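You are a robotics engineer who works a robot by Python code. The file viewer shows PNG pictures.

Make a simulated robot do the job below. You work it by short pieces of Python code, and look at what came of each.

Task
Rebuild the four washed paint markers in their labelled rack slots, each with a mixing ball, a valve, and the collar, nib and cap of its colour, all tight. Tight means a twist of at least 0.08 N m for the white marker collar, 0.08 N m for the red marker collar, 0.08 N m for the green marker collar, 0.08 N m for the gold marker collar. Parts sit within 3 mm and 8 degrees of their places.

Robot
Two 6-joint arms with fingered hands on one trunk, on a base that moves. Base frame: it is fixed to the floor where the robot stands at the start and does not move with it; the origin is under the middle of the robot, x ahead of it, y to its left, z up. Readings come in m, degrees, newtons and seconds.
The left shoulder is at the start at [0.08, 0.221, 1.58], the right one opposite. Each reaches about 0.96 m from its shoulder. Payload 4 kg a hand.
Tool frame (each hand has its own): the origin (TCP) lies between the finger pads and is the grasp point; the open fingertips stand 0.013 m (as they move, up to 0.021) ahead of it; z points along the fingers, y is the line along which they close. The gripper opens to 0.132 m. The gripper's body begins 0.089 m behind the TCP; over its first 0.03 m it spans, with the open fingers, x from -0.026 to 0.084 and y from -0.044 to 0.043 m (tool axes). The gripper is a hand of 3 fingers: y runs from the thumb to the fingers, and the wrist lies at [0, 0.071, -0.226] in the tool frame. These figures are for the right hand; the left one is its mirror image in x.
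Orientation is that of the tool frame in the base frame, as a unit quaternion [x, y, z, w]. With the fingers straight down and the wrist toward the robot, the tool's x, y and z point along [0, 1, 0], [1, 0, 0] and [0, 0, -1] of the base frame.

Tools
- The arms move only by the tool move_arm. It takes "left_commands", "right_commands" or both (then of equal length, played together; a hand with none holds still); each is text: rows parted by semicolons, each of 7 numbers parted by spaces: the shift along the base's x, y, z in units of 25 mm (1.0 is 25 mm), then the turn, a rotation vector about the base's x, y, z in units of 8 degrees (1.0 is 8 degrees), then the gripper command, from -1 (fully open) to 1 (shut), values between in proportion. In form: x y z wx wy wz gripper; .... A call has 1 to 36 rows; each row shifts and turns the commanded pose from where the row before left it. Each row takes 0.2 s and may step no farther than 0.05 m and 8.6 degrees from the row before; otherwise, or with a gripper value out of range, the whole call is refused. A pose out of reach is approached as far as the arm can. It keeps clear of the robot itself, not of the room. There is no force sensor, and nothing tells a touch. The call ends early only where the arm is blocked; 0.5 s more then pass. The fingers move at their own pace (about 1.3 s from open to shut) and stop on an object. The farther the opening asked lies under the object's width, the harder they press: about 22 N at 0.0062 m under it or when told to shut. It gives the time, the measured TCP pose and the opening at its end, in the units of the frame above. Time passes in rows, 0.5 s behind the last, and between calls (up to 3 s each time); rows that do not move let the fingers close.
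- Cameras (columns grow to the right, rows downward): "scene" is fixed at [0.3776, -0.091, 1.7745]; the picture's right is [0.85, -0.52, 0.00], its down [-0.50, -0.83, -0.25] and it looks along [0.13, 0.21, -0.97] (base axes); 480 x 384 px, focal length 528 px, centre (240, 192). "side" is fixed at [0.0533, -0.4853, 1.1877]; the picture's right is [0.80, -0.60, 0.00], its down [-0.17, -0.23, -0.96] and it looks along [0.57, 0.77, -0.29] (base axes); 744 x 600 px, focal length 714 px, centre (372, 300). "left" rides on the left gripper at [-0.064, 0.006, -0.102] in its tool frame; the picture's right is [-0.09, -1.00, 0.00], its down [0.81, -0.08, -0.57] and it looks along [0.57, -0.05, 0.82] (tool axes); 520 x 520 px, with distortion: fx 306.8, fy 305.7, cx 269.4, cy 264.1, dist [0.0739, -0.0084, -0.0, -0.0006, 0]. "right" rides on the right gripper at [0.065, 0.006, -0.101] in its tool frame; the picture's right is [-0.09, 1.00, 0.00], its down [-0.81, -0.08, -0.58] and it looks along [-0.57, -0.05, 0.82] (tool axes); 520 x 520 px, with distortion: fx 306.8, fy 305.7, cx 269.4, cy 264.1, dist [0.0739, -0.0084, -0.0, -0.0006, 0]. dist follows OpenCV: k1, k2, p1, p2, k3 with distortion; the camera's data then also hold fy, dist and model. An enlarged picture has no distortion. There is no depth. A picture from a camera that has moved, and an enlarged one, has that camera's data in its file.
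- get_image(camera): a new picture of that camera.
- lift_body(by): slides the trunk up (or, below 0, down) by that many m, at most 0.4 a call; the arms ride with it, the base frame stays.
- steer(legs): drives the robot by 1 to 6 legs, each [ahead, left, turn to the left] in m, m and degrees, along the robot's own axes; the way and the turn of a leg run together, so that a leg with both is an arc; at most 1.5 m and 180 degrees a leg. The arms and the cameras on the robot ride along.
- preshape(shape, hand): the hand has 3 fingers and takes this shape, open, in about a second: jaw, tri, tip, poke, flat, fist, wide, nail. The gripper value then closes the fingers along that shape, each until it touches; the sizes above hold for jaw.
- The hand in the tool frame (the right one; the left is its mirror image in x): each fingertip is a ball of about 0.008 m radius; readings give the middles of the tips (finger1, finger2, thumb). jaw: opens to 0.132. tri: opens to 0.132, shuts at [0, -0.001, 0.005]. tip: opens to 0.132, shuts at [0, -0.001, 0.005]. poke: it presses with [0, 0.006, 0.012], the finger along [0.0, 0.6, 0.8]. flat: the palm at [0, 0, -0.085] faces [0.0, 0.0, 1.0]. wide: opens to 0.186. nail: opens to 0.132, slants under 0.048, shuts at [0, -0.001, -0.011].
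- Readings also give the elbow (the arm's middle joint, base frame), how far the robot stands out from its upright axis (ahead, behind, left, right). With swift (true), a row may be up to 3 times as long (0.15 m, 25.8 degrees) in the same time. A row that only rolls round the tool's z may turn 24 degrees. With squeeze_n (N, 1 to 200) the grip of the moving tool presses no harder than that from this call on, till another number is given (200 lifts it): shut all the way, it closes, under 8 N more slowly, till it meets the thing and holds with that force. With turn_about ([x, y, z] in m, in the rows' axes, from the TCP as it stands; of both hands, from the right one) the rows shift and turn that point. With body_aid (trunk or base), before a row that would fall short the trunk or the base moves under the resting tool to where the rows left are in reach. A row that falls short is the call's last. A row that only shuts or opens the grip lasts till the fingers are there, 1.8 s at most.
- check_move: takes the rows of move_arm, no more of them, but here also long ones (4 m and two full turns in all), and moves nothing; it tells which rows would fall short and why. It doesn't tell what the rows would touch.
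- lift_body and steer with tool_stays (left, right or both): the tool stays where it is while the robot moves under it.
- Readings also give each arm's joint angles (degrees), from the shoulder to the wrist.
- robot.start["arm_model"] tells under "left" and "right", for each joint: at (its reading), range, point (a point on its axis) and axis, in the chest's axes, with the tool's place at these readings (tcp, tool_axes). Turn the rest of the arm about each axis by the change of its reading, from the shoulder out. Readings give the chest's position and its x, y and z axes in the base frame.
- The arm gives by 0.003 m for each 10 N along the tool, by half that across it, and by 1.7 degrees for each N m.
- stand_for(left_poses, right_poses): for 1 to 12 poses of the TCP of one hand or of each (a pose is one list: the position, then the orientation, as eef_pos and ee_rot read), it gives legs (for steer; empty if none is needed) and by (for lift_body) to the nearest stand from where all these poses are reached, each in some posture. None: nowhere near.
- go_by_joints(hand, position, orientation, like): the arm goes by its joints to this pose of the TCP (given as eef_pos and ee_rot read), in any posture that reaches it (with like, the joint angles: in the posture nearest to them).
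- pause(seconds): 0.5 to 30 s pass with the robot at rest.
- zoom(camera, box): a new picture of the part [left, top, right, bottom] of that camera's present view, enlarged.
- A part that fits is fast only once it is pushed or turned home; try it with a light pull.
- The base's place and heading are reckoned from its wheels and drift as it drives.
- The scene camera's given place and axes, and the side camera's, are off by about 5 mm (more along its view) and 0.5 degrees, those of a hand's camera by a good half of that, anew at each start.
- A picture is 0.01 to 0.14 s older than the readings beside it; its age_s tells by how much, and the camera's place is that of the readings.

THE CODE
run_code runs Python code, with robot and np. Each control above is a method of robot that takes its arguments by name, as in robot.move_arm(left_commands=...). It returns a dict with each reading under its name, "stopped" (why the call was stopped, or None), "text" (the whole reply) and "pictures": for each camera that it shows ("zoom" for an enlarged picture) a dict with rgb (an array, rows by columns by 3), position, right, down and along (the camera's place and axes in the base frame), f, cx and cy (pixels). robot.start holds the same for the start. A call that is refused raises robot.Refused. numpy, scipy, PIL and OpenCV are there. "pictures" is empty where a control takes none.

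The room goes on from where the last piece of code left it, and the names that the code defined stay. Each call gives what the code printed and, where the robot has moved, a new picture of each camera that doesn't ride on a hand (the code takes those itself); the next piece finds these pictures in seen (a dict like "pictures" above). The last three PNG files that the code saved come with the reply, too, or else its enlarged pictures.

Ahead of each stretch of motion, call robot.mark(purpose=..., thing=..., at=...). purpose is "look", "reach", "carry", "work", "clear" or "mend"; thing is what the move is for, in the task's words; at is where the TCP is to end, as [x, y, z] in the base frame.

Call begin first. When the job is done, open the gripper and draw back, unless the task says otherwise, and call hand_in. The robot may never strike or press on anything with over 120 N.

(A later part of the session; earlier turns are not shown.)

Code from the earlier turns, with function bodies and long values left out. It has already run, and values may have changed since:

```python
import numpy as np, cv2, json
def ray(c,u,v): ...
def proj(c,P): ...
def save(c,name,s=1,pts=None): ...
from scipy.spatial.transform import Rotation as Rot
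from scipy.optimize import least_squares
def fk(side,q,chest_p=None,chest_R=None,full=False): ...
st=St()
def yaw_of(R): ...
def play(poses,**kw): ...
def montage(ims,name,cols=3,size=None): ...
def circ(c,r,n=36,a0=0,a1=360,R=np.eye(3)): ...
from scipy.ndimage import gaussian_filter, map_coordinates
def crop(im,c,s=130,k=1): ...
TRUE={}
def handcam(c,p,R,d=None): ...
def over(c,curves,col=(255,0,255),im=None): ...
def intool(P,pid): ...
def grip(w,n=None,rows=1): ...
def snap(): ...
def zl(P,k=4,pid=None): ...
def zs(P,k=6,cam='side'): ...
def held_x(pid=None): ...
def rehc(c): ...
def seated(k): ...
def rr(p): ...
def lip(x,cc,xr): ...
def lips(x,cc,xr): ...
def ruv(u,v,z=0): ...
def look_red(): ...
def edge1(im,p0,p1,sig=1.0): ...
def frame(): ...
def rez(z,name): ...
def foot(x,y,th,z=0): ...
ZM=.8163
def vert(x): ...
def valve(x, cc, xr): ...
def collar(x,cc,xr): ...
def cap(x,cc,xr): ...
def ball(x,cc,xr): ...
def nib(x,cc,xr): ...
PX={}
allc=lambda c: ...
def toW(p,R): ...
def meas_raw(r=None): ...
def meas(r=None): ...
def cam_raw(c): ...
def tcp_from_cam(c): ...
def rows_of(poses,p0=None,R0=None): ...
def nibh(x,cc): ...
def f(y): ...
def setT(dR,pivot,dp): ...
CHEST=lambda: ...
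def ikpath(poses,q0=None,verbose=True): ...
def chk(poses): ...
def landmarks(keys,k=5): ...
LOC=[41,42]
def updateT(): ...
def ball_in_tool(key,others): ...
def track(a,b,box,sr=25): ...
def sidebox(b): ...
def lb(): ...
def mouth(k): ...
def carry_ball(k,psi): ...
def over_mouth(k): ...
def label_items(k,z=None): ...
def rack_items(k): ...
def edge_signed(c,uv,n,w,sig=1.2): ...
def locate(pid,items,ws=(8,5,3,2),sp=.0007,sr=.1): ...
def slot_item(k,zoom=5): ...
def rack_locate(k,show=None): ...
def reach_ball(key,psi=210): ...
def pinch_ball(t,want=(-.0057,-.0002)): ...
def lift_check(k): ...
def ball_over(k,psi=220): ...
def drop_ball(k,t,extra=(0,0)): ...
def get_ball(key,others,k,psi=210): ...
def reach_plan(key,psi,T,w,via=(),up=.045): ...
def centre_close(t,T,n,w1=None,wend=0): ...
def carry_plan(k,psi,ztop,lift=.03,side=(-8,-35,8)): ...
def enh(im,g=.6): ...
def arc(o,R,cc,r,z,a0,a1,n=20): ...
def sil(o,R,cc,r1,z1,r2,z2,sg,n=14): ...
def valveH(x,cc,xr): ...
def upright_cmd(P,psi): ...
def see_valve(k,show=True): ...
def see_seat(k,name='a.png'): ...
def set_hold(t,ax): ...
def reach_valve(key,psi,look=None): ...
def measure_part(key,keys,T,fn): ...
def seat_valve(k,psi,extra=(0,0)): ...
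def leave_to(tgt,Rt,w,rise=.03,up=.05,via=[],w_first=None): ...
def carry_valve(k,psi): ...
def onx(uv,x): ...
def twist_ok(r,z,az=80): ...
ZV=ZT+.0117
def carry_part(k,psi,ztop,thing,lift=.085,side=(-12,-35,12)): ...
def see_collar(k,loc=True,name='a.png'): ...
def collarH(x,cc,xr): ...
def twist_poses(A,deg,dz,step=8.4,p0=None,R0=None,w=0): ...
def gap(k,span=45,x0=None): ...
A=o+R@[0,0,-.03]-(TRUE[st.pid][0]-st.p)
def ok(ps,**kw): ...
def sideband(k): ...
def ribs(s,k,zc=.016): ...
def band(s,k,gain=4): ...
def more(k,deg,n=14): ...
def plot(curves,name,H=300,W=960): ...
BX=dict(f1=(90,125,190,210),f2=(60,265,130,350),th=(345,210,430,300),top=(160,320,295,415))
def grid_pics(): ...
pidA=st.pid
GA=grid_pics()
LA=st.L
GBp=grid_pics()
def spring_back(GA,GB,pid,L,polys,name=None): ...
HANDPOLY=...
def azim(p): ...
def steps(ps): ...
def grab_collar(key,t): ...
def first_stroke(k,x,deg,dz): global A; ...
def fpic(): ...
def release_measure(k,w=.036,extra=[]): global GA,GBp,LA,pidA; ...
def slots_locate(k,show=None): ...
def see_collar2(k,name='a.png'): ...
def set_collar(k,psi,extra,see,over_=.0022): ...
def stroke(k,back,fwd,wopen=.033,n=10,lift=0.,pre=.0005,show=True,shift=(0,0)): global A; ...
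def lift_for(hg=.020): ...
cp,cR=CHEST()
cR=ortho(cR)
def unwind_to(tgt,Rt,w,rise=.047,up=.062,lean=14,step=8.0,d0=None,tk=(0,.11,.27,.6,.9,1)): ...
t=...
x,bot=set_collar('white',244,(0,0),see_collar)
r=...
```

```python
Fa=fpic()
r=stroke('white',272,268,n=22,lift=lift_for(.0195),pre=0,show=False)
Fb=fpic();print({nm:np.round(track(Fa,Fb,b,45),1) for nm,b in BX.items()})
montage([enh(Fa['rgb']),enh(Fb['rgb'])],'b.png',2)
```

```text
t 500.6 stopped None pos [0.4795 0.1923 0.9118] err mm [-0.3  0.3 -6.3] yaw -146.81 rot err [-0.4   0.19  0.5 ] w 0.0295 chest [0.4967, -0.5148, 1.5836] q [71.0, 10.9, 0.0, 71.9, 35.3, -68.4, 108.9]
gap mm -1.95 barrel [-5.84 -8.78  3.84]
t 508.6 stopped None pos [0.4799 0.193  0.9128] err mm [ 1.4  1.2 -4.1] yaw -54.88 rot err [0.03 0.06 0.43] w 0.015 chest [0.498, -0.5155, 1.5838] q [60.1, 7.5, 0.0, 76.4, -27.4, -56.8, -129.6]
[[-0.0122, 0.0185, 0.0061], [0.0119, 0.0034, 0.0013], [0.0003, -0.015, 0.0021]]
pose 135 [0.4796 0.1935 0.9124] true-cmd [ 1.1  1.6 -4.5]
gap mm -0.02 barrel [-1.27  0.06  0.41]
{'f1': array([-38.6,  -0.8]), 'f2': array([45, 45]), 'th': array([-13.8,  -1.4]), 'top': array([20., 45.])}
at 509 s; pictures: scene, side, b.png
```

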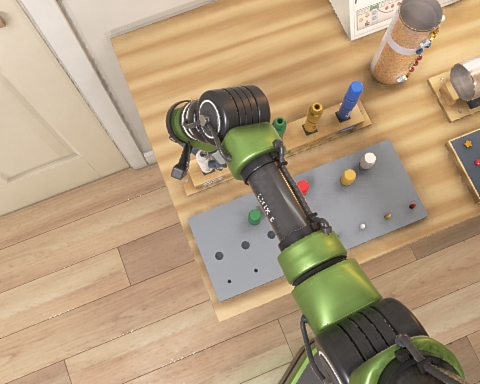

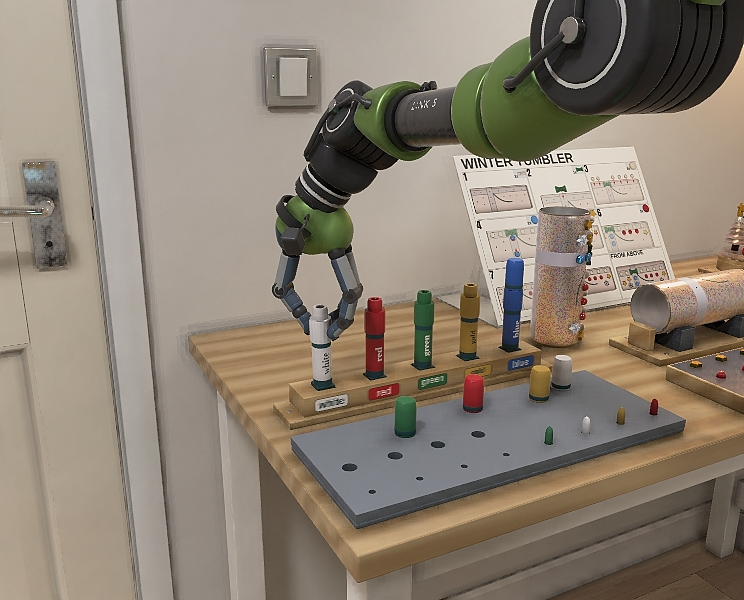

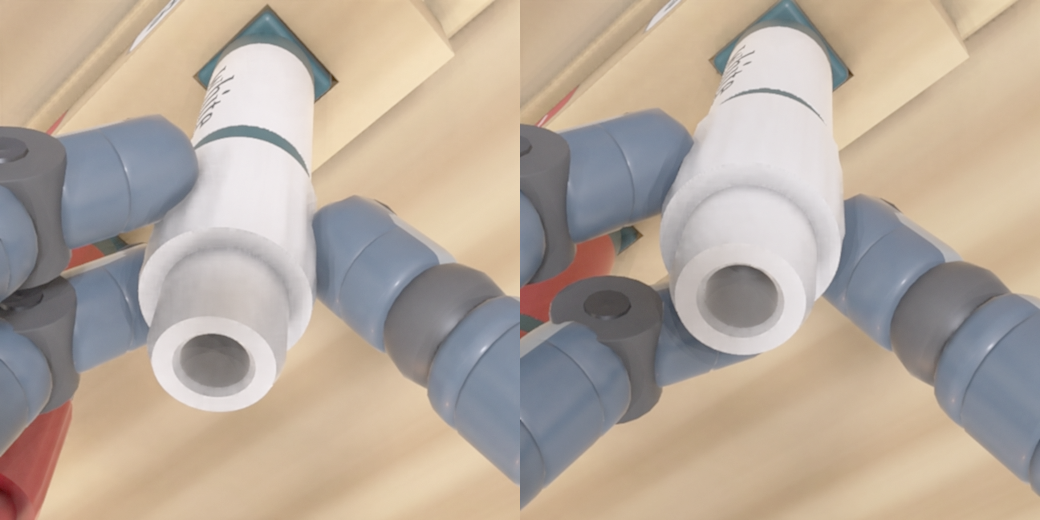

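```python
st.g=.0002;qa=st.last['left_joint angles']
release_measure('white',extra=[[(0,180),(200,180),(200,520),(0,520)]]);qb=st.last['left_joint angles'];print(qa,qb)
pa,Ra=fk('left',np.array(qa),cp,cR);pb,Rb=fk('left',np.array(qb),cp,cR);print(np.round((pb-pa)*1e3,2),np.round(np.degrees(Rot.from_matrix(Rb@Ra.T).as_rotvec()),2))
```

```text
pose 136 [0.4796 0.1935 0.9124] true-cmd [ 1.1  1.6 -4.5]
t 510.0 stopped None pos [0.479  0.1906 0.9121] err mm [ 0.5 -1.2 -4.8] yaw -54.88 rot err [-0.19 -0.01  0.43] w 0.0363 chest [0.4966, -0.5157, 1.5834] q [60.2, 7.4, 0.0, 76.4, -27.3, -56.9, -129.8]
pose 137 [0.4778 0.1915 0.9123] true-cmd [-0.7 -0.4 -4.5]
gap mm 0.20 barrel [ 0.02  0.07 -0.03]
n 55 inl 2 shift mm [ 0.13 -0.87  0.53] turn deg [-0.411  0.513 -0.127] sd [0.075 0.104 0.015]  => twist 0.075 N m
[60.1, 7.5, 0.0, 76.4, -27.4, -56.8, -129.6] [60.2, 7.4, 0.0, 76.4, -27.3, -56.9, -129.8]
[-0.89 -1.75 -0.95] [-0.26  0.02 -0.  ]
at 510 s; pictures: scene, side, b.png, a.png
```

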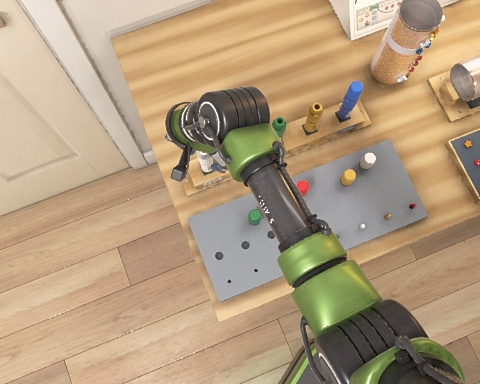

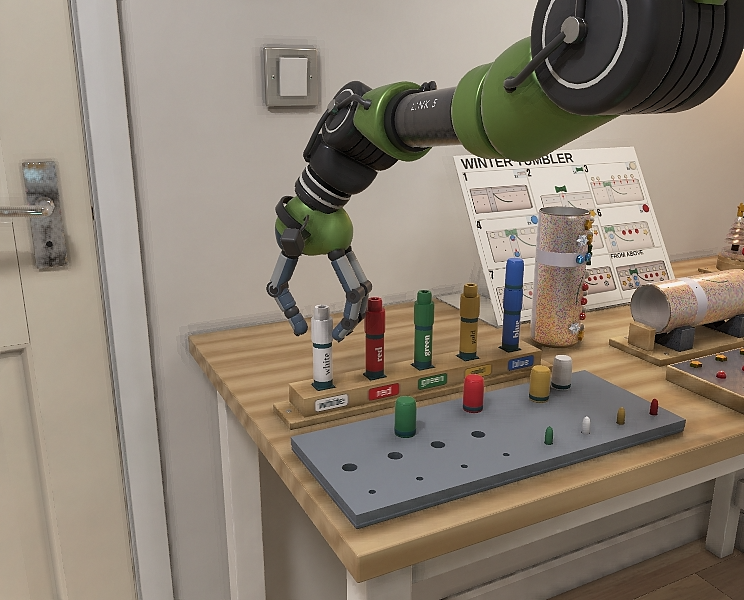

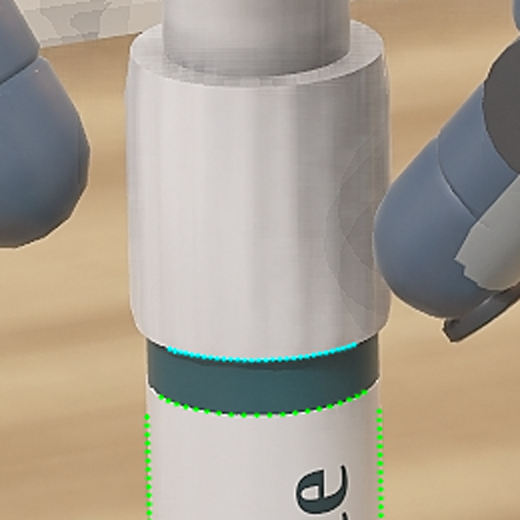

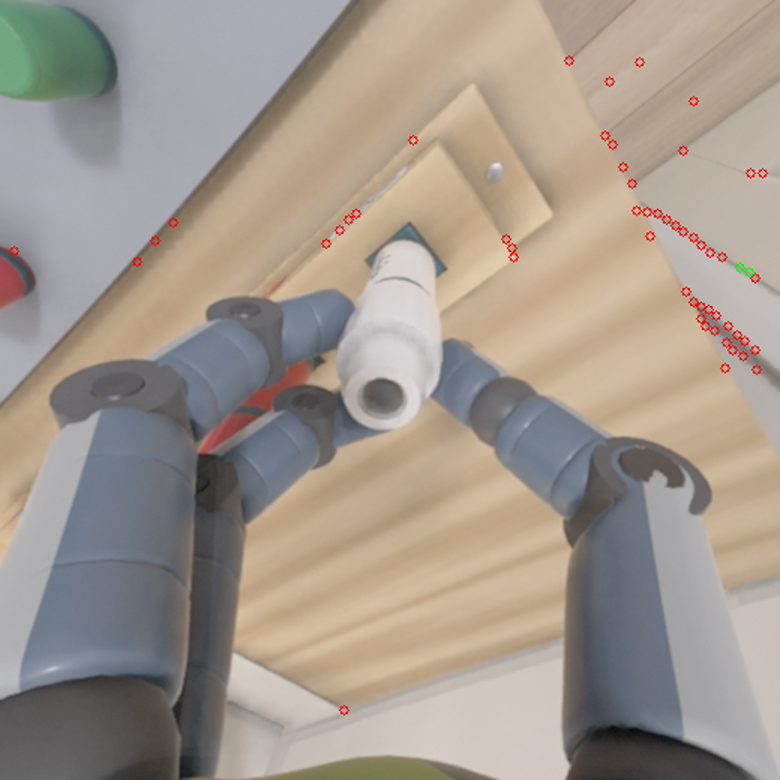

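```python
def spring2(GA,GB,pid,L,polys,far=[],name=None,quiet=False):
    p,R=TRUE[pid];full=handcam(L,p,R);vis=enh(L['rgb']).copy();M=np.zeros((520,520),np.uint8);Fm=M.copy()
    for P in polys: cv2.fillPoly(M,[np.array(P,np.int32)],255)
    for P in far: cv2.fillPoly(Fm,[np.array(P,np.int32)],255)
    O=[];ss=np.arange(-14,14.1,.5);tt=np.arange(-8,9,2.);sh=np.arange(-22,22.1,.25)
    for a,b in zip(GA,GB):
        a=dict(a,name='left');ca=handcam(a,p,R);ga=gaussian_filter(a['rgb'].astype(float).mean(2),1.3);gb=gaussian_filter(b['rgb'].astype(float).mean(2),1.3)
        gy,gx=np.gradient(gaussian_filter(ga,1.5));gm=np.hypot(gx,gy);Ps=[];Es=[];Ns=[]
        for v0 in range(45,475,26):
            for u0 in range(45,475,26):
                blk=gm[v0:v0+26,u0:u0+26];j,i=np.unravel_index(blk.argmax(),blk.shape);u,v=u0+i,v0+j
                if blk.max()<1.2 or max(u,v)>476: continue
                o,d=ray(ca,u,v);q=proj(full,o+d*.3)[0]
                if not(0<=q[0]<520 and 0<=q[1]<520) or M[int(q[1]),int(q[0])]: continue
                t=min((0-o[2])/d[2] if d[2]<0 else 9,.8) if Fm[int(q[1]),int(q[0])] else min((.815-o[2])/d[2] if d[2]<0 else 9,.45)
                n=np.array([gx[v,u],gy[v,u]])/gm[v,u];tg=np.array([-n[1],n[0]])
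                def prof(g,s): 
                    X=np.array([u,v])+s[:,None,None]*n+tt[None,:,None]*tg;return map_coordinates(g,[X[...,1],X[...,0]],order=1).mean(1)
                pa=np.diff(prof(ga,ss));sb=np.arange(-36,36.1,.25);pb=prof(gb,sb);C=[]
                for k in range(len(sh)):
                    w=np.diff(pb[k:k+113:2]);C.append(w@pa/np.sqrt((w@w)*(pa@pa)+1e-9))
                C=np.array(C);k=C.argmax()
                if C[k]<.95 or k in(0,len(sh)-1): continue
                s=sh[k]+.25*.5*(C[k-1]-C[k+1])/(C[k-1]-2*C[k]+C[k+1]);Ps.append(o+t*d);Es.append(np.array([u,v])+s*n);Ns.append(n)
        if Ps: O.append((a,np.array(Ps),np.array(Es),np.array(Ns)))
    def f(y):
        Q=Rot.from_rotvec(np.radians(y[3:])).as_matrix()@R
        return np.concatenate([((proj(handcam(a,p+y[:3]*1e-3,Q),P)-E)*N).sum(1) for a,P,E,N in O])
    y=np.zeros(6)
    for fs in(4,1.5,.5): s=least_squares(f,y,loss='cauchy',f_scale=fs,diff_step=None,x_scale=[1,1,1,.2,.2,.2]);y=s.x
    inl=abs(s.fun)<1;cov=np.linalg.inv(s.jac.T@s.jac)*.4**2
    print('n',len(inl),'inl',inl.sum(),'shift mm',np.round(y[:3],2),'turn deg',np.round(y[3:],3),'sd',np.round(np.sqrt(np.diag(cov))[3:],3),' => twist %.3f N m'%(-y[5]/1.7))
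    Q=np.concatenate([proj(full,P) for a,P,E,N in O])
    for q,i in zip(Q,inl): cv2.circle(vis,(int(q[0]),int(q[1])),2,(0,255,0) if i else (255,0,0),1)
    if name: save(vis,name,1.5)
    return y
FARW=[[(360,0),(520,0),(520,385),(500,350),(455,205)]]
POLW=HANDPOLY+[[(130,260),(230,180),(230,310),(130,310)]]
y=spring2(GA,GBp,pidA,LA,POLW,FARW,'a.png')
```

```text
n 848 inl 635 shift mm [-1.57 -2.11 -0.62] turn deg [-0.108 -0.03   0.001] sd [0.003 0.005 0.004]  => twist -0.000 N m
at 510 s; pictures: a.png
```

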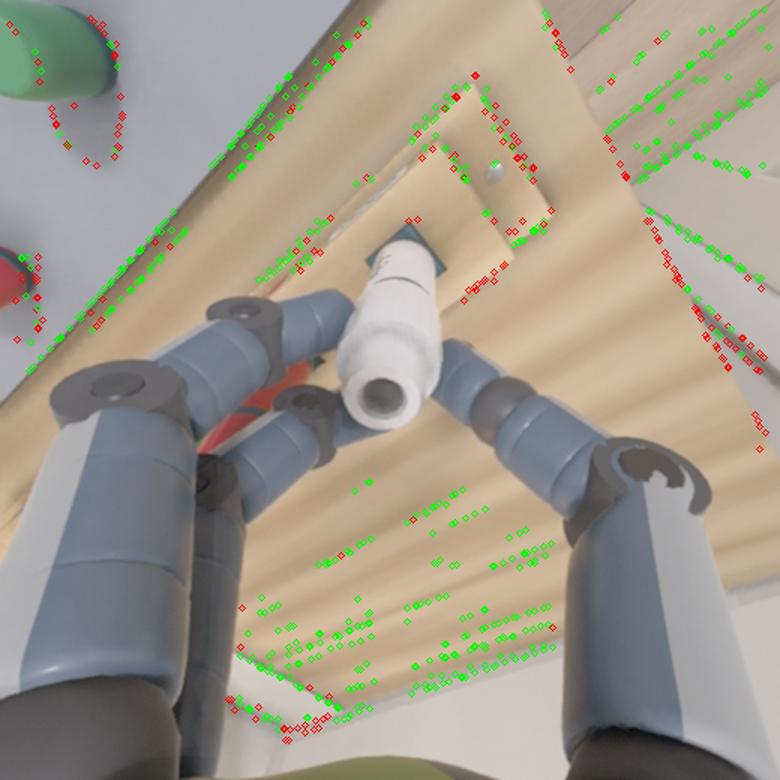

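```python
G0=GBp;q0=st.last['left_joint angles']
robot.mark(purpose='work',thing='white collar',at=rr(st.p))
ps=twist_poses(A,-28,0,w=.03);ps+=[(ps[-1][0],ps[-1][1],.014)]
r=play(ps,squeeze_n=200);Fa=fpic();print(r['left_fingertips'])
r=play(twist_poses(A,28,0,step=6.5,w=.014));snap();g=gap('white');print(r['left_fingertips'],q0)
Fb=fpic();print({nm:np.round(track(Fa,Fb,b,45),1) for nm,b in BX.items()})
G1=grid_pics();y=spring2(G1,G0,st.pid,st.L,POLW,FARW)
montage([enh(Fa['rgb']),enh(Fb['rgb']),g],'a.png',2)
```

```text
t 512.4 stopped None pos [0.4794 0.1903 0.9117] err mm [ 1.1 -1.1 -5.2] yaw -27.36 rot err [-0.03 -0.21 -0.05] w 0.02 chest [0.4967, -0.5155, 1.5834] q [58.1, 11.0, 0.0, 71.8, -36.0, -71.7, -101.4]
[[-0.0113, 0.0153, 0.0047], [0.0118, 0.0175, 0.0044], [-0.0002, -0.016, 0.0025]]
t 514.0 stopped None pos [0.4799 0.1925 0.9105] err mm [ 1.4  0.7 -6.4] yaw -54.41 rot err [-0.05 -0.08  0.9 ] w 0.0187 chest [0.4972, -0.5152, 1.5841] q [60.1, 7.6, 0.0, 76.2, -27.5, -57.0, -129.2]
pose 138 [0.4791 0.1929 0.911 ] true-cmd [ 0.6  1.1 -5.8]
gap mm 0.23 barrel [0.36 0.07 0.61]
[[-0.0118, 0.0164, 0.0044], [0.0117, 0.0141, 0.0043], [-0.0002, -0.016, 0.0025]] [60.2, 7.4, 0.0, 76.4, -27.3, -56.9, -129.8]
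{'f1': array([-19. ,   0.1]), 'f2': array([9. , 6.6]), 'th': array([ 1.6, -1.9]), 'top': array([  8.9, -22. ])}
n 867 inl 696 shift mm [-1.39 -1.88  0.01] turn deg [ 0.003  0.028 -0.416] sd [0.003 0.005 0.004]  => twist 0.244 N m
at 514 s; pictures: scene, side, a.png
```

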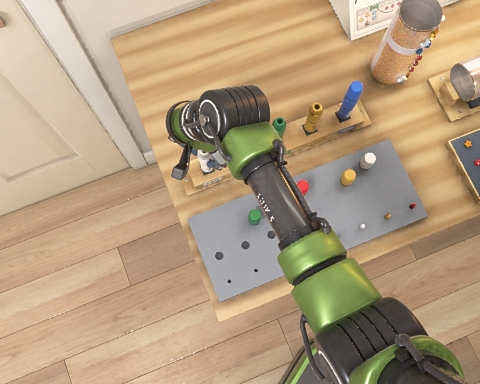

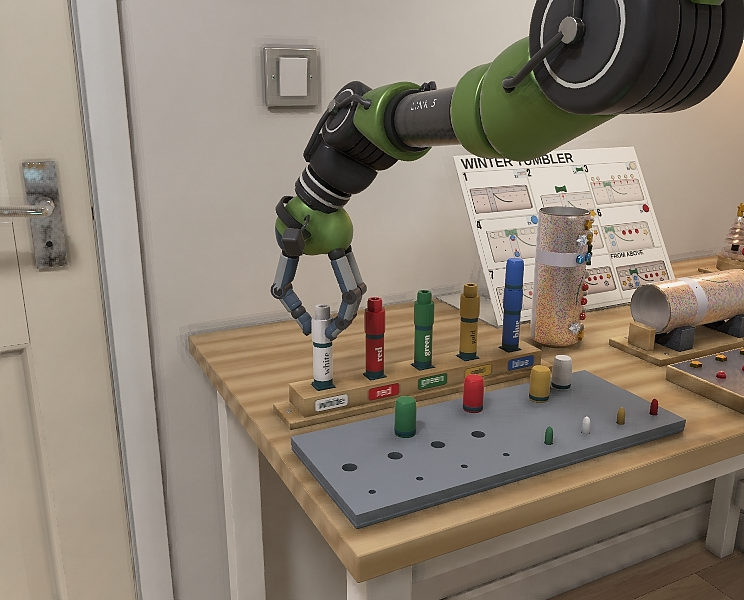

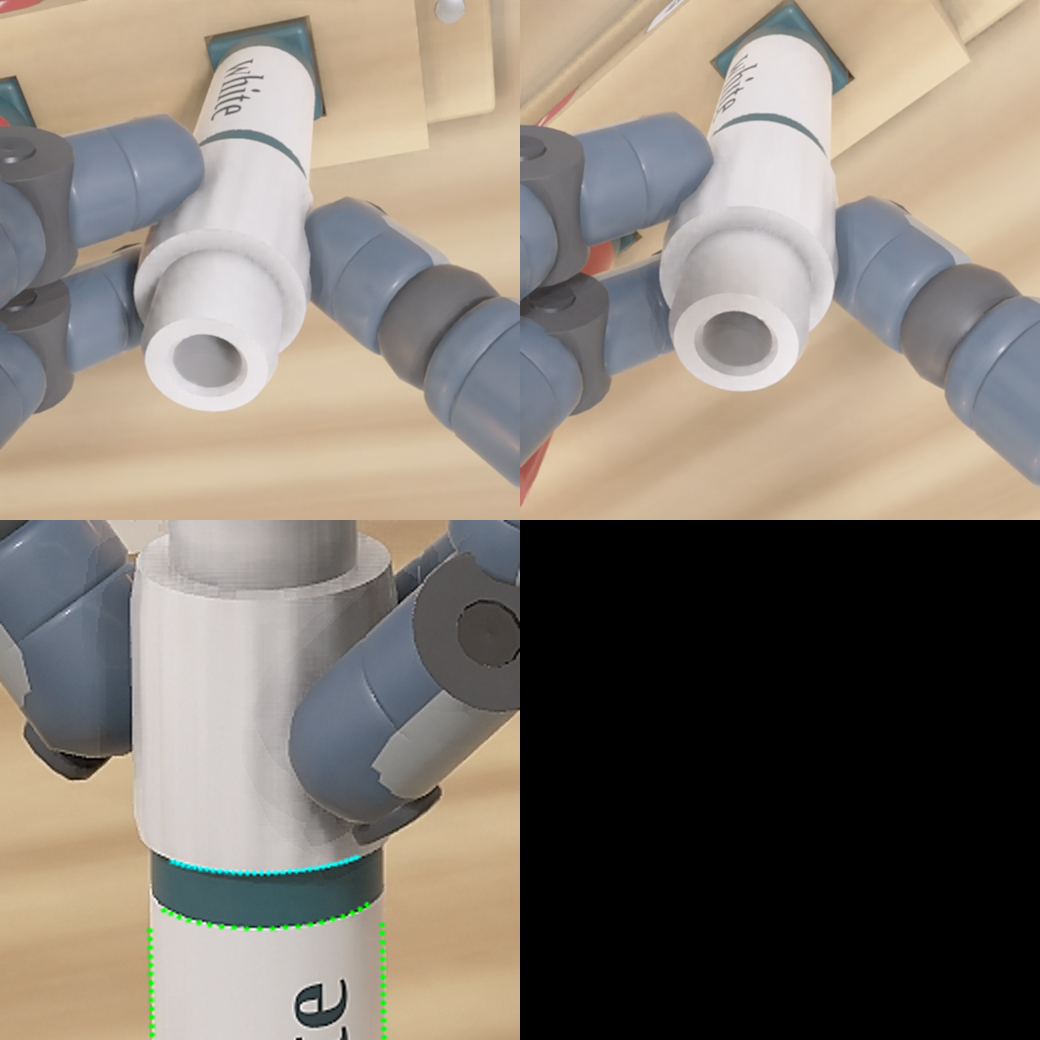

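```python
pidA=st.pid;LA=st.L;GA=G1
robot.mark(purpose='clear',thing='white collar',at=rr(st.p))
r=grip(.034);snap();GBp=grid_pics();g=gap('white');print(r['left_joint angles'])
y=spring2(GA,GBp,pidA,LA,POLW,FARW)
ims=[g]
for k in('red','green','gold'): st.g=.0002;ims.append(gap(k))
montage(ims,'a.png',2)
```

```text
t 515.2 stopped None pos [0.4802 0.1917 0.9118] err mm [ 1.7 -0.1 -5.1] yaw -54.88 rot err [-0.08  0.02  0.43] w 0.0329 chest [0.4962, -0.5148, 1.5841] q [60.2, 7.5, 0.0, 76.3, -27.3, -56.9, -129.7]
pose 139 [0.4789 0.1924 0.9117] true-cmd [ 0.4  0.5 -5.1]
gap mm 0.22 barrel [ 0.19  0.27 -0.06]
[60.2, 7.5, 0.0, 76.3, -27.3, -56.9, -129.7]
n 879 inl 736 shift mm [-1.32 -1.19 -0.03] turn deg [-0.01   0.033 -0.371] sd [0.003 0.004 0.003]  => twist 0.218 N m
gap mm 0.12 barrel [ 0.48  0.45 -0.18]
gap mm 0.22 barrel [ 0.26  0.19 -0.08]
gap mm 0.20 barrel [ 0.23  0.33 -0.16]
at 515 s; pictures: scene, side, a.png
```

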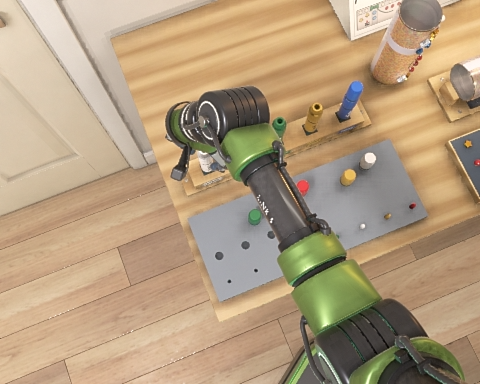

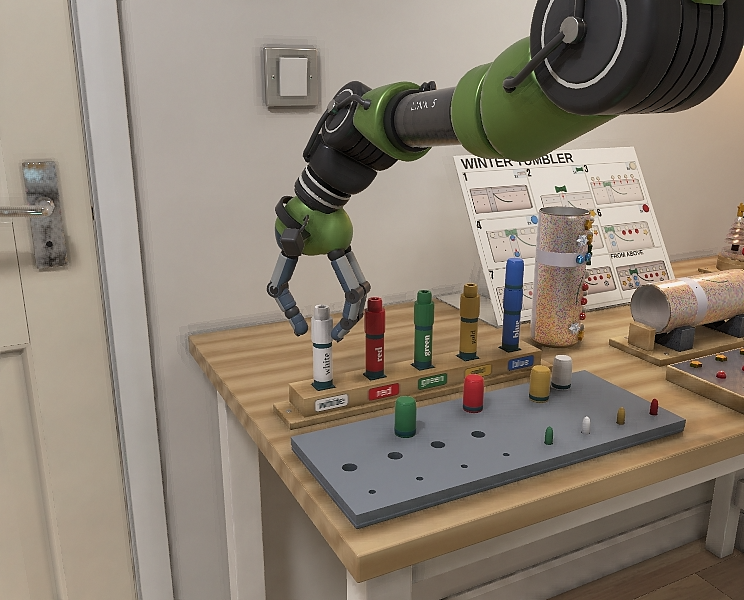

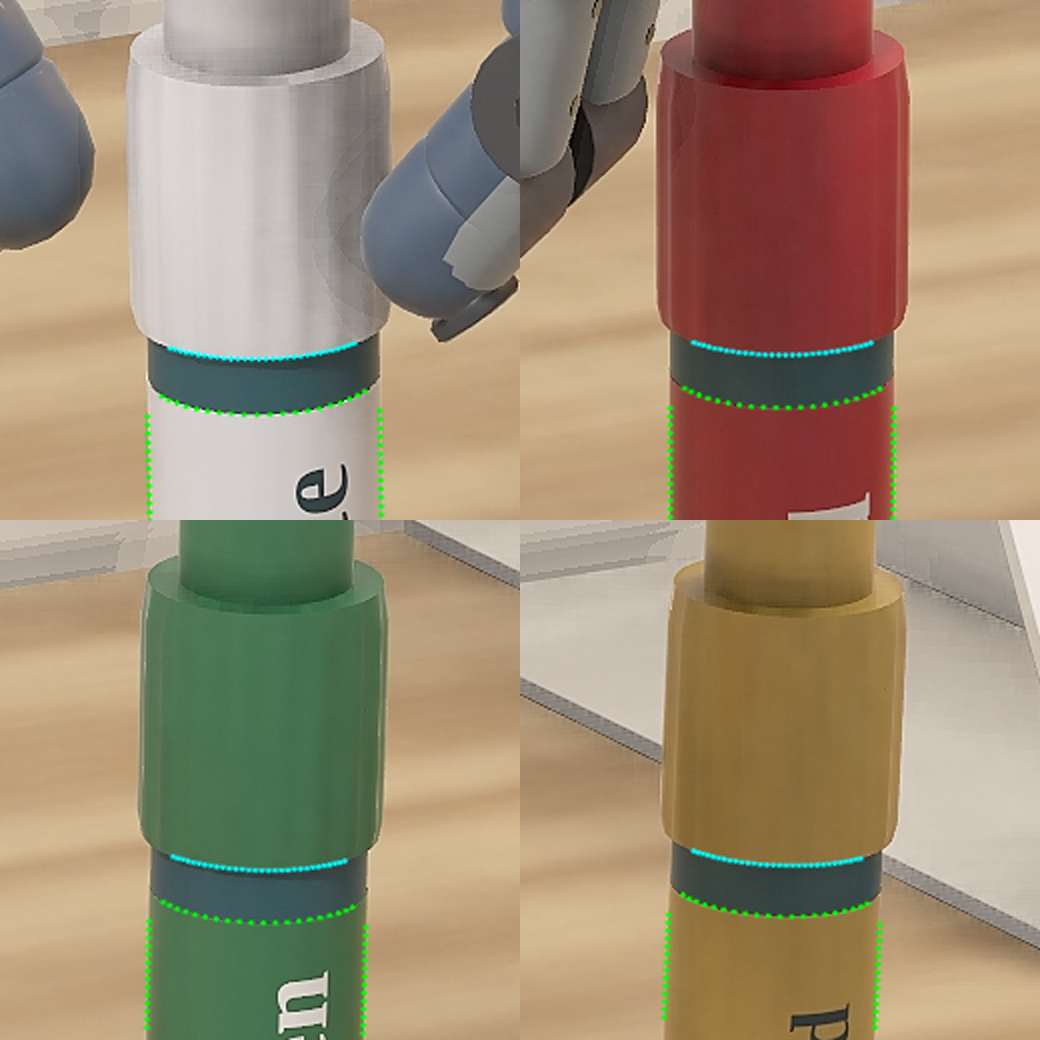

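```python
ims=[]
for k in('ngreen','nwhite','ngold','nred'):
    x=PX[k];s=zs(x[:3]+[0,0,-.01],6);c=proj(s,x[:3]+[0,0,-.01])[0];im=crop(enh(s['rgb'],.8),c,87,3)[:520,130:390].copy()
    for h in range(0,21,2):
        u,v=(proj(s,x[:3]-[0,0,h*1e-3])[0]-np.floor(c)+87)*3+1-[130,0];cv2.line(im,(int(u+85),int(v)),(int(u+100),int(v)),(255,255,0),1);cv2.putText(im,str(h),(int(u+103),int(v+4)),0,.4,(255,255,0),1)
    ims.append(im);print(k,x)
montage(ims,'a.png',4)
```

```text
ngreen [ 0.6138 -0.0452  0.8357  0.      0.      0.      0.0042]
nwhite [ 0.665  -0.0538  0.8357  0.      0.      0.      0.0041]
ngold [ 0.7163 -0.0623  0.8356  0.      0.      0.      0.0042]
nred [ 0.7675 -0.0709  0.8357  0.      0.      0.      0.0042]
at 515 s; pictures: a.png
```

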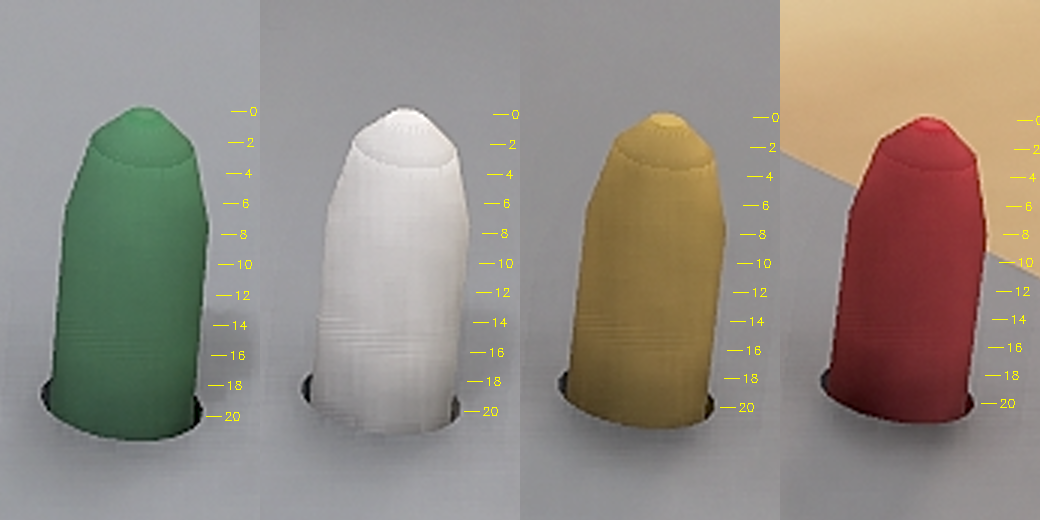

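```python
NT=np.array([-.0062,0,-.0043]);NAX=np.array([-.025,.045,-1.])
set_hold(NT,NAX);st.off=np.array([.0005,-.0006,-.0048]);tgt,Rt=upright_cmd(PX['ngreen'][:3]+[0,0,.002],208)
for lean,tk in((18,(0,.11,.27,.6,.9,1)),(22,(0,.11,.27,.6,.9,1)),(18,(0,.11,.33,.68,.92,1)),(21,(0,.11,.33,.68,.92,1))):
    a,b=unwind_to(tgt,Rt,.016,lean=lean,step=7.7,rise=.048,up=.05,tk=tk);print(lean,len(a),steps(a+b));Q=ikpath(a+b)
for p,R,w in a[::2]: print(np.round(p+st.off,3),np.round(R[:,2],2),round(yaw_of(R)))
```

```text
18 36 (np.float64(7.816261697040435), np.float64(0.016836346434676797))
ik err 0.0000 min [  39.  -23.    0.   79.  -37. -112. -127.] max [ 59.  11.   0. 102.  38. -42. 131.] dq [2. 1. 0. 3. 5. 6. 9.]
22 36 (np.float64(7.974995072957915), np.float64(0.016836346434676797))
ik err 0.0000 min [  39.  -23.    0.   79.  -37. -109. -127.] max [ 59.  11.   0. 102.  38. -42. 131.] dq [2. 2. 0. 3. 5. 6. 9.]
18 36 (np.float64(7.817996574415732), np.float64(0.018877240731588692))
ik err 0.0000 min [  39.  -23.    0.   79.  -37. -113. -127.] max [ 59.  12.   0. 102.  38. -42. 131.] dq [3. 2. 0. 3. 5. 6. 9.]
21 36 (np.float64(7.935177440975576), np.float64(0.018877240731588692))
ik err 0.0000 min [  39.  -23.    0.   79.  -37. -110. -127.] max [ 59.  12.   0. 102.  38. -42. 131.] dq [3. 2. 0. 3. 5. 6. 9.]
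[0.479 0.191 0.92 ] [ 0.04 -0.04 -1.  ] -52
[0.479 0.191 0.951] [ 0.05 -0.03 -1.  ] -37
[0.479 0.191 0.96 ] [ 0.05 -0.01 -1.  ] -22
[0.483 0.184 0.961] [ 0.05  0.03 -1.  ] -7
[0.49  0.173 0.962] [ 0.05  0.12 -0.99] 8
[0.497 0.159 0.962] [ 0.06  0.2  -0.98] 23
[0.505 0.146 0.962] [ 0.06  0.28 -0.96] 38
[0.512 0.132 0.959] [ 0.07  0.34 -0.94] 53
[0.521 0.117 0.953] [ 0.07  0.38 -0.92] 68
[0.531 0.101 0.947] [ 0.07  0.4  -0.92] 83
[0.541 0.083 0.939] [ 0.07  0.38 -0.92] 98
[0.551 0.064 0.931] [ 0.06  0.33 -0.94] 113
[0.563 0.044 0.925] [ 0.05  0.25 -0.97] 128
[0.579 0.015 0.918] [ 0.02  0.17 -0.99] 143
[ 0.597 -0.017  0.91 ] [-0.01  0.08 -1.  ] 158
[ 0.611 -0.042  0.902] [-0.04  0.04 -1.  ] 173
[ 0.617 -0.051  0.894] [-0.05  0.02 -1.  ] -172
[ 0.617 -0.051  0.886] [-0.05  0.01 -1.  ] -157
at 515 s; pictures: none, as the robot has not moved
```

```python
a,b=unwind_to(tgt,Rt,.016,lean=19,step=7.7,rise=.048,up=.05)
def nibM(x,cc,xr):
    o,R=vert(x)
    return [sil(o,R,cc,.0042,-.008,.0042,-.018,1),sil(o,R,cc,.0042,-.008,.0042,-.018,-1),arc(o,R,cc,.003,-.0022,130,230,12),arc(o,R,cc,.0042,-.0194,-50,50,12)]
def measure_nib(key,keys):
    snap();o=PX[key][:3];z=zl(o+[0,0,-.008],6);xx=np.r_[o,0,0,0];cv=nibM(xx,z,xx)
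    it=[(z,cv)]+landmarks(keys);locate(st.pid,it,ws=(12,8,5,3,2));LOC.append(st.pid)
    t=intool(o,st.pid);print(key,'in tool mm',np.round(t*1e3,2),'want',NT*1e3,'tips',st.last['left_fingertips'])
    s=zs(o+[0,0,-.01],6);c=proj(s,o+[0,0,-.01])[0]
    montage([over(rehc(z),cv,(255,0,255),im=enh(z['rgb'])),crop(over(s,nibM(xx,s,xx),(255,0,255),im=enh(s['rgb'],.8)),c,130,2)],'a.png',2)
    montage([enh(st.L['rgb'])]+[over(rehc(i[0]),i[1]) for i in it[1:2]],'b.png',2)
    return t
if ok(a):
    robot.mark(purpose='reach',thing='green nib',at=rr(tgt));r=play(a+b)
    t=measure_nib('ngreen',['nwhite'])
```

```text
t 523.0 stopped None pos [ 0.6179 -0.0519  0.8818] err mm [ 1.9 -1.9 -6.3] yaw -151.94 rot err [-0.45  0.01  0.37] w 0.0165 chest [0.4958, -0.5172, 1.5845] q [39.6, -22.6, 0.0, 100.1, 27.3, -48.4, 130.6]
t 525.1 stopped None pos [ 0.6157 -0.0517  0.8341] err mm [-0.3 -1.7 -4. ] yaw -151.94 rot err [-0.45  0.01  0.37] w 0.0164 chest [0.4958, -0.5172, 1.5845] q [39.9, -19.9, 0.0, 89.3, 31.4, -41.6, 124.6]
pose 140 [ 0.6155 -0.0507  0.8336] true-cmd [-0.5 -0.6 -4.4]
locate 140 [-0.15 -0.9   0.64] [-0.01 -0.01  0.01] med 0.38 inl 0.77 n 61 true-cmd [-0.67 -1.51 -3.77] [-0.46  0.06  0.4 ]
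ngreen in tool mm [-6.37 -1.6  -1.35] want [-6.2  0.  -4.3] tips [[-0.012, 0.0156, 0.0052], [0.0124, 0.0139, 0.0049], [-0.0003, -0.0165, 0.0046]]
at 525 s; pictures: scene, side, a.png, b.png
```

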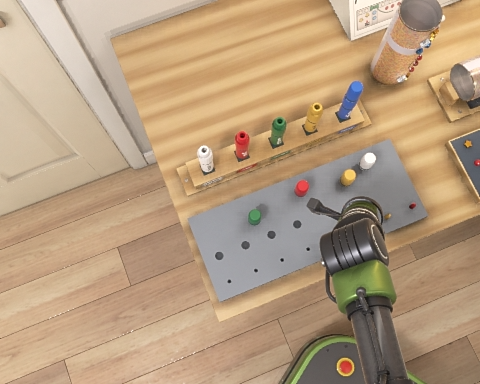

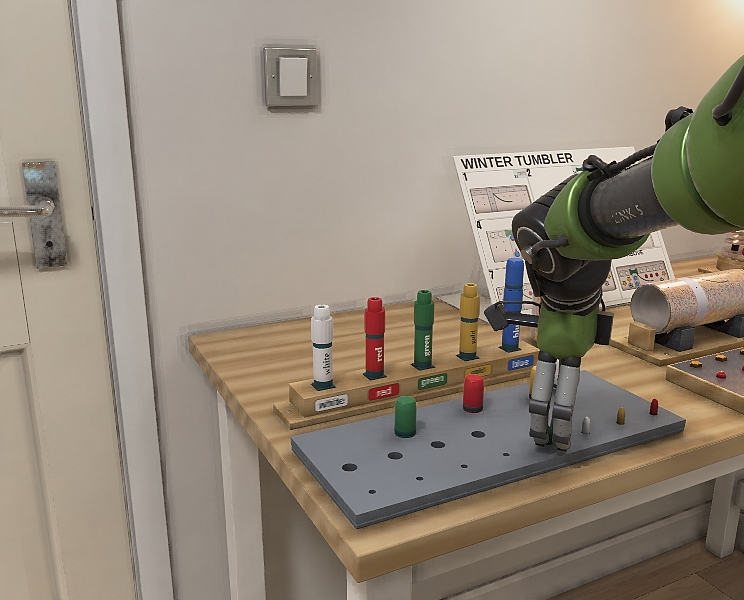

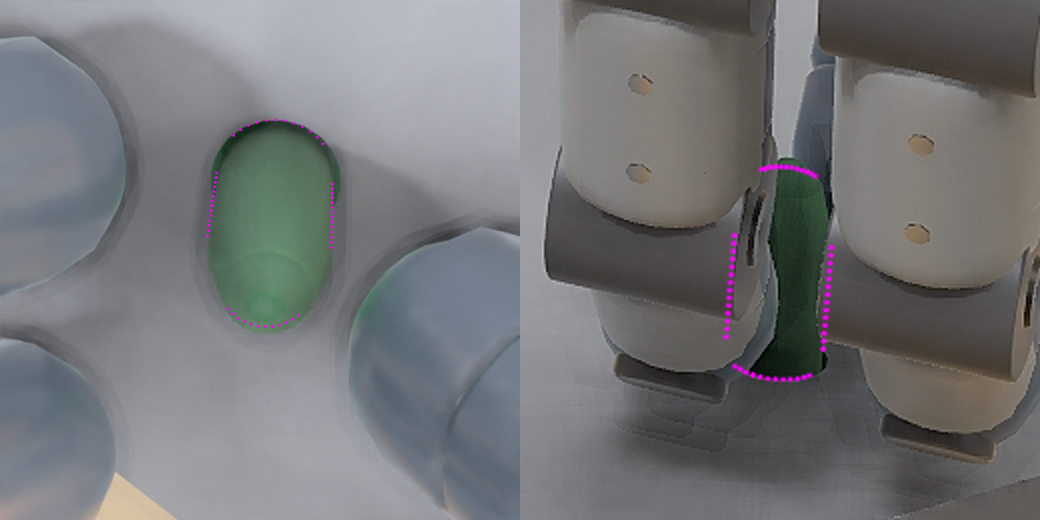

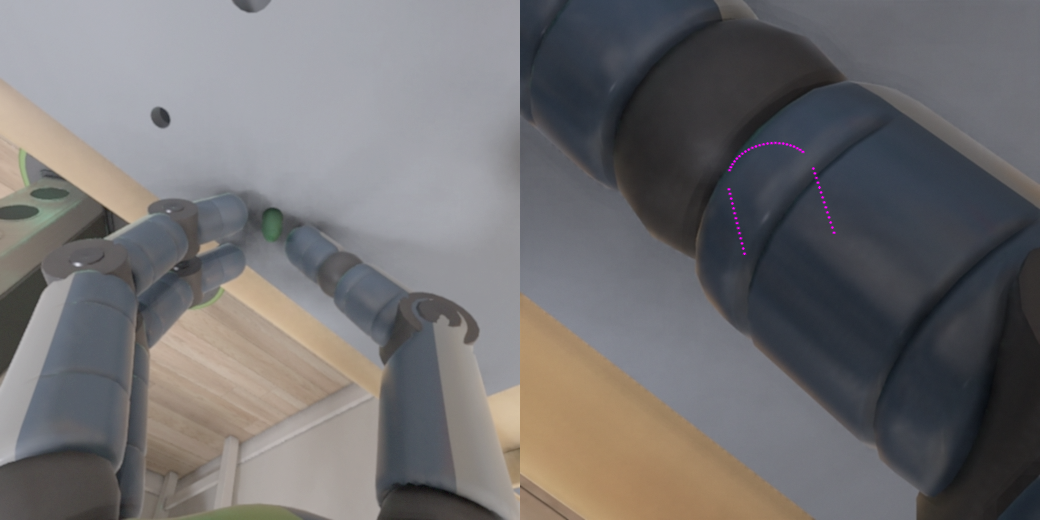

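```python
print(list(PX))
def hole_items():
    it=[];c=handcam(st.L,*TRUE[st.pid]);M=np.zeros((520,520),np.uint8)
    for P in HANDPOLY: cv2.fillPoly(M,[np.array(P,np.int32)],255)
    for k,x in PX.items():
        if k[0] in 'vb' or k in GONE:
            o=np.r_[x[:2],ZM];rad={'v':.0078,'b':.0042,'n':.0047}[k[0]]
            if (o-c['position'])@c['along']<.02: continue
            u,v=proj(c,o)[0]
            if 20<u<500 and 14<v<500 and not M[int(v),int(u)]: it.append((zl(o,6),[circ(o,rad,40,0,351,np.eye(3))],o,1))
    return it
GONE=[]
def nibM(x,cc,xr):
    o,R=vert(x)
    return [sil(o,R,cc,.0042,-.008,.0042,-.017,1),sil(o,R,cc,.0042,-.008,.0042,-.017,-1),arc(o,R,cc,.0033,-.0023,-70,70,14),arc(o,R,cc,.0047,-.0194,-60,60,14)]
def measure_nib(key,new=True):
    if new: snap()
    o=PX[key][:3];z=zl(o+[0,0,-.008],6);xx=np.r_[o,0,0,0];cv=nibM(xx,z,xx)
    it=[(z,cv)]+hole_items();locate(st.pid,it,ws=(12,8,5,3,2))
    t=intool(o,st.pid);print(key,'in tool mm',np.round(t*1e3,2),'want',NT*1e3,'tips',st.last['left_fingertips'])
    montage([over(rehc(i[0]),i[1],im=enh(i[0]['rgb'])) for i in it[:4]],'a.png',2)
    return t
t=measure_nib('ngreen',False)
```

```text
['ball1', 'ball2', 'ball3', 'ball4', 'v1', 'v2', 'v3', 'v4', 'colred', 'capgreen', 'colgreen', 'colgold', 'colwhite', 'capgold', 'capwhite', 'ngreen', 'nwhite', 'ngold', 'nred', 'capred']
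locate 140 [-0.4  -0.61  0.16] [-0.01  0.    0.  ] med 0.39 inl 0.73 n 66 true-cmd [-0.92 -1.22 -4.24] [-0.46  0.08  0.39]
ngreen in tool mm [-6.01 -1.66 -1.83] want [-6.2  0.  -4.3] tips [[-0.012, 0.0156, 0.0052], [0.0124, 0.0139, 0.0049], [-0.0003, -0.0165, 0.0046]]
at 525 s; pictures: a.png
```

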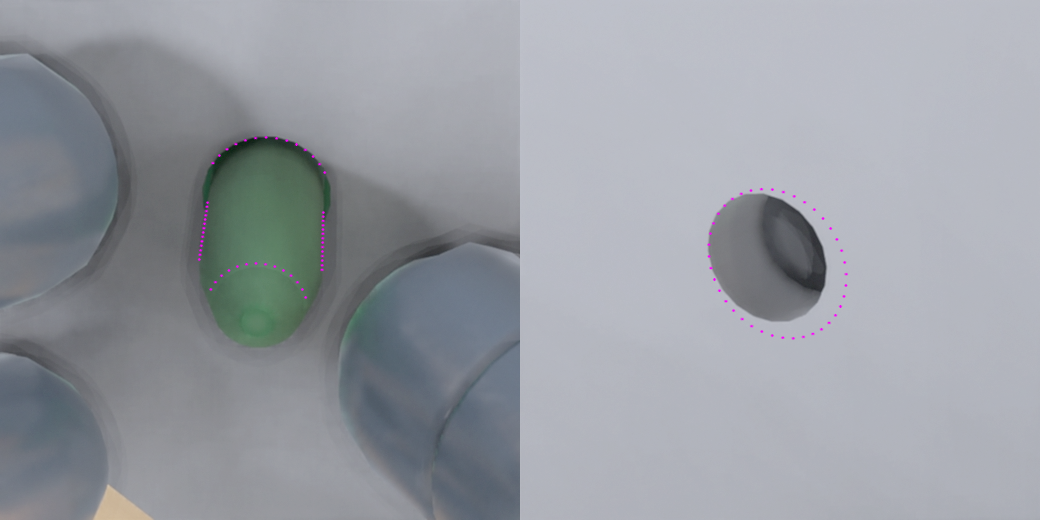

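```python
NT=np.array([-.0062,-.0002,-.0043]);t=np.array([-.0062,-.00165,-.0017])
r=centre_close(t,NT,4,w1=.012,wend=.002)
snap();o=PX['ngreen'][:3];z=zl(o+[0,0,-.008],6);s=zs(o+[0,0,-.01],6);c=proj(s,o+[0,0,-.01])[0];xx=np.r_[o,0,0,0]
print(np.round(intool(o,st.pid)*1e3,2))
montage([over(z,nibM(xx,z,xx),im=enh(z['rgb'])),crop(enh(s['rgb'],.8),c,130,2)],'a.png',2)
```

```text
shift [ 1.14  0.68 -2.67]
t 526.6 stopped None pos [ 0.6172 -0.0501  0.8307] err mm [ 0.1 -0.7 -4.7] yaw -151.94 rot err [-0.45  0.01  0.37] w 0.0018 chest [0.4959, -0.517, 1.5845] q [40.0, -19.4, 0.0, 88.5, 31.7, -41.3, 124.2]
[[-0.0124, 0.0091, 0.0047], [0.0113, 0.0051, 0.0037], [-0.0001, -0.0084, 0.0034]]
pose 141 [ 0.6171 -0.0492  0.8306] true-cmd [-0.   0.2 -4.8]
[-5.2   1.25 -4.93]
at 527 s; pictures: scene, side, a.png
```

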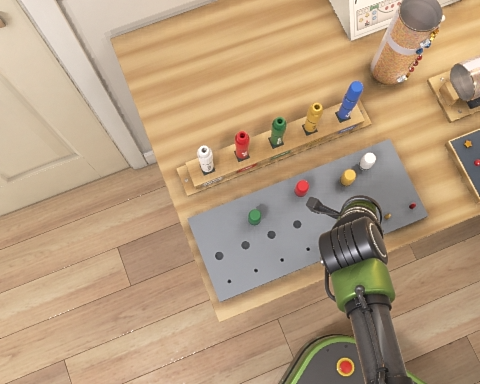

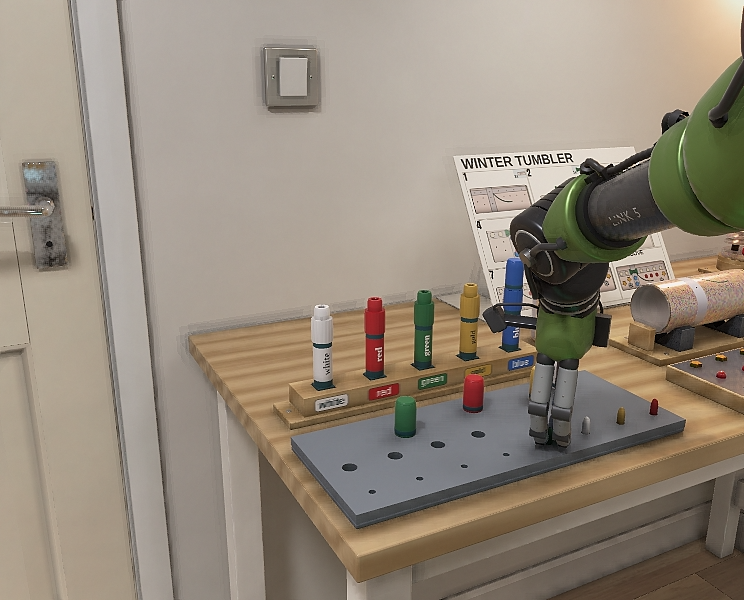

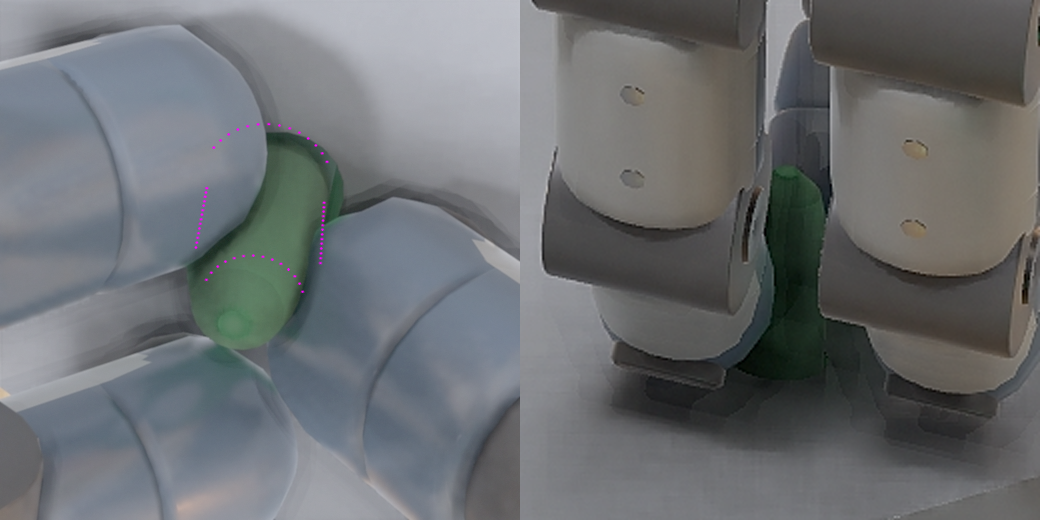

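```python
set_hold([-.0055,.0015,-.0045],[-.02,.08,-1]);p0=st.p.copy()
robot.mark(purpose='carry',thing='green nib',at=rr(mouth('green')+[0,0,.065]))
r=play([(p0+[0,0,h],st.R,st.w) for h in(.003,.009,.017,.028,.04)]);print(r['left_fingertips']);snap();GONE.append('ngreen')
x=held_x();z=zl(x[:3]+[0,0,-.012],6);s=zs(x[:3]+[0,0,-.016],6);c=proj(s,x[:3]+[0,0,-.016])[0]
montage([enh(z['rgb']),crop(enh(s['rgb'],.8),c,130,2)],'a.png',2)
```

```text
t 528.1 stopped None pos [ 0.617  -0.0515  0.8706] err mm [-0.1 -2.1 -4.8] yaw -151.94 rot err [-0.45  0.01  0.37] w 0.0007 chest [0.4957, -0.5174, 1.5845] q [39.6, -22.0, 0.0, 97.4, 28.2, -46.7, 129.1]
[[-0.0124, 0.0091, 0.0047], [0.0126, 0.0041, 0.0034], [0.0, -0.0091, 0.0036]]
pose 142 [ 0.6165 -0.0509  0.8711] true-cmd [-0.7 -1.5 -4.2]
at 528 s; pictures: scene, side, a.png
```

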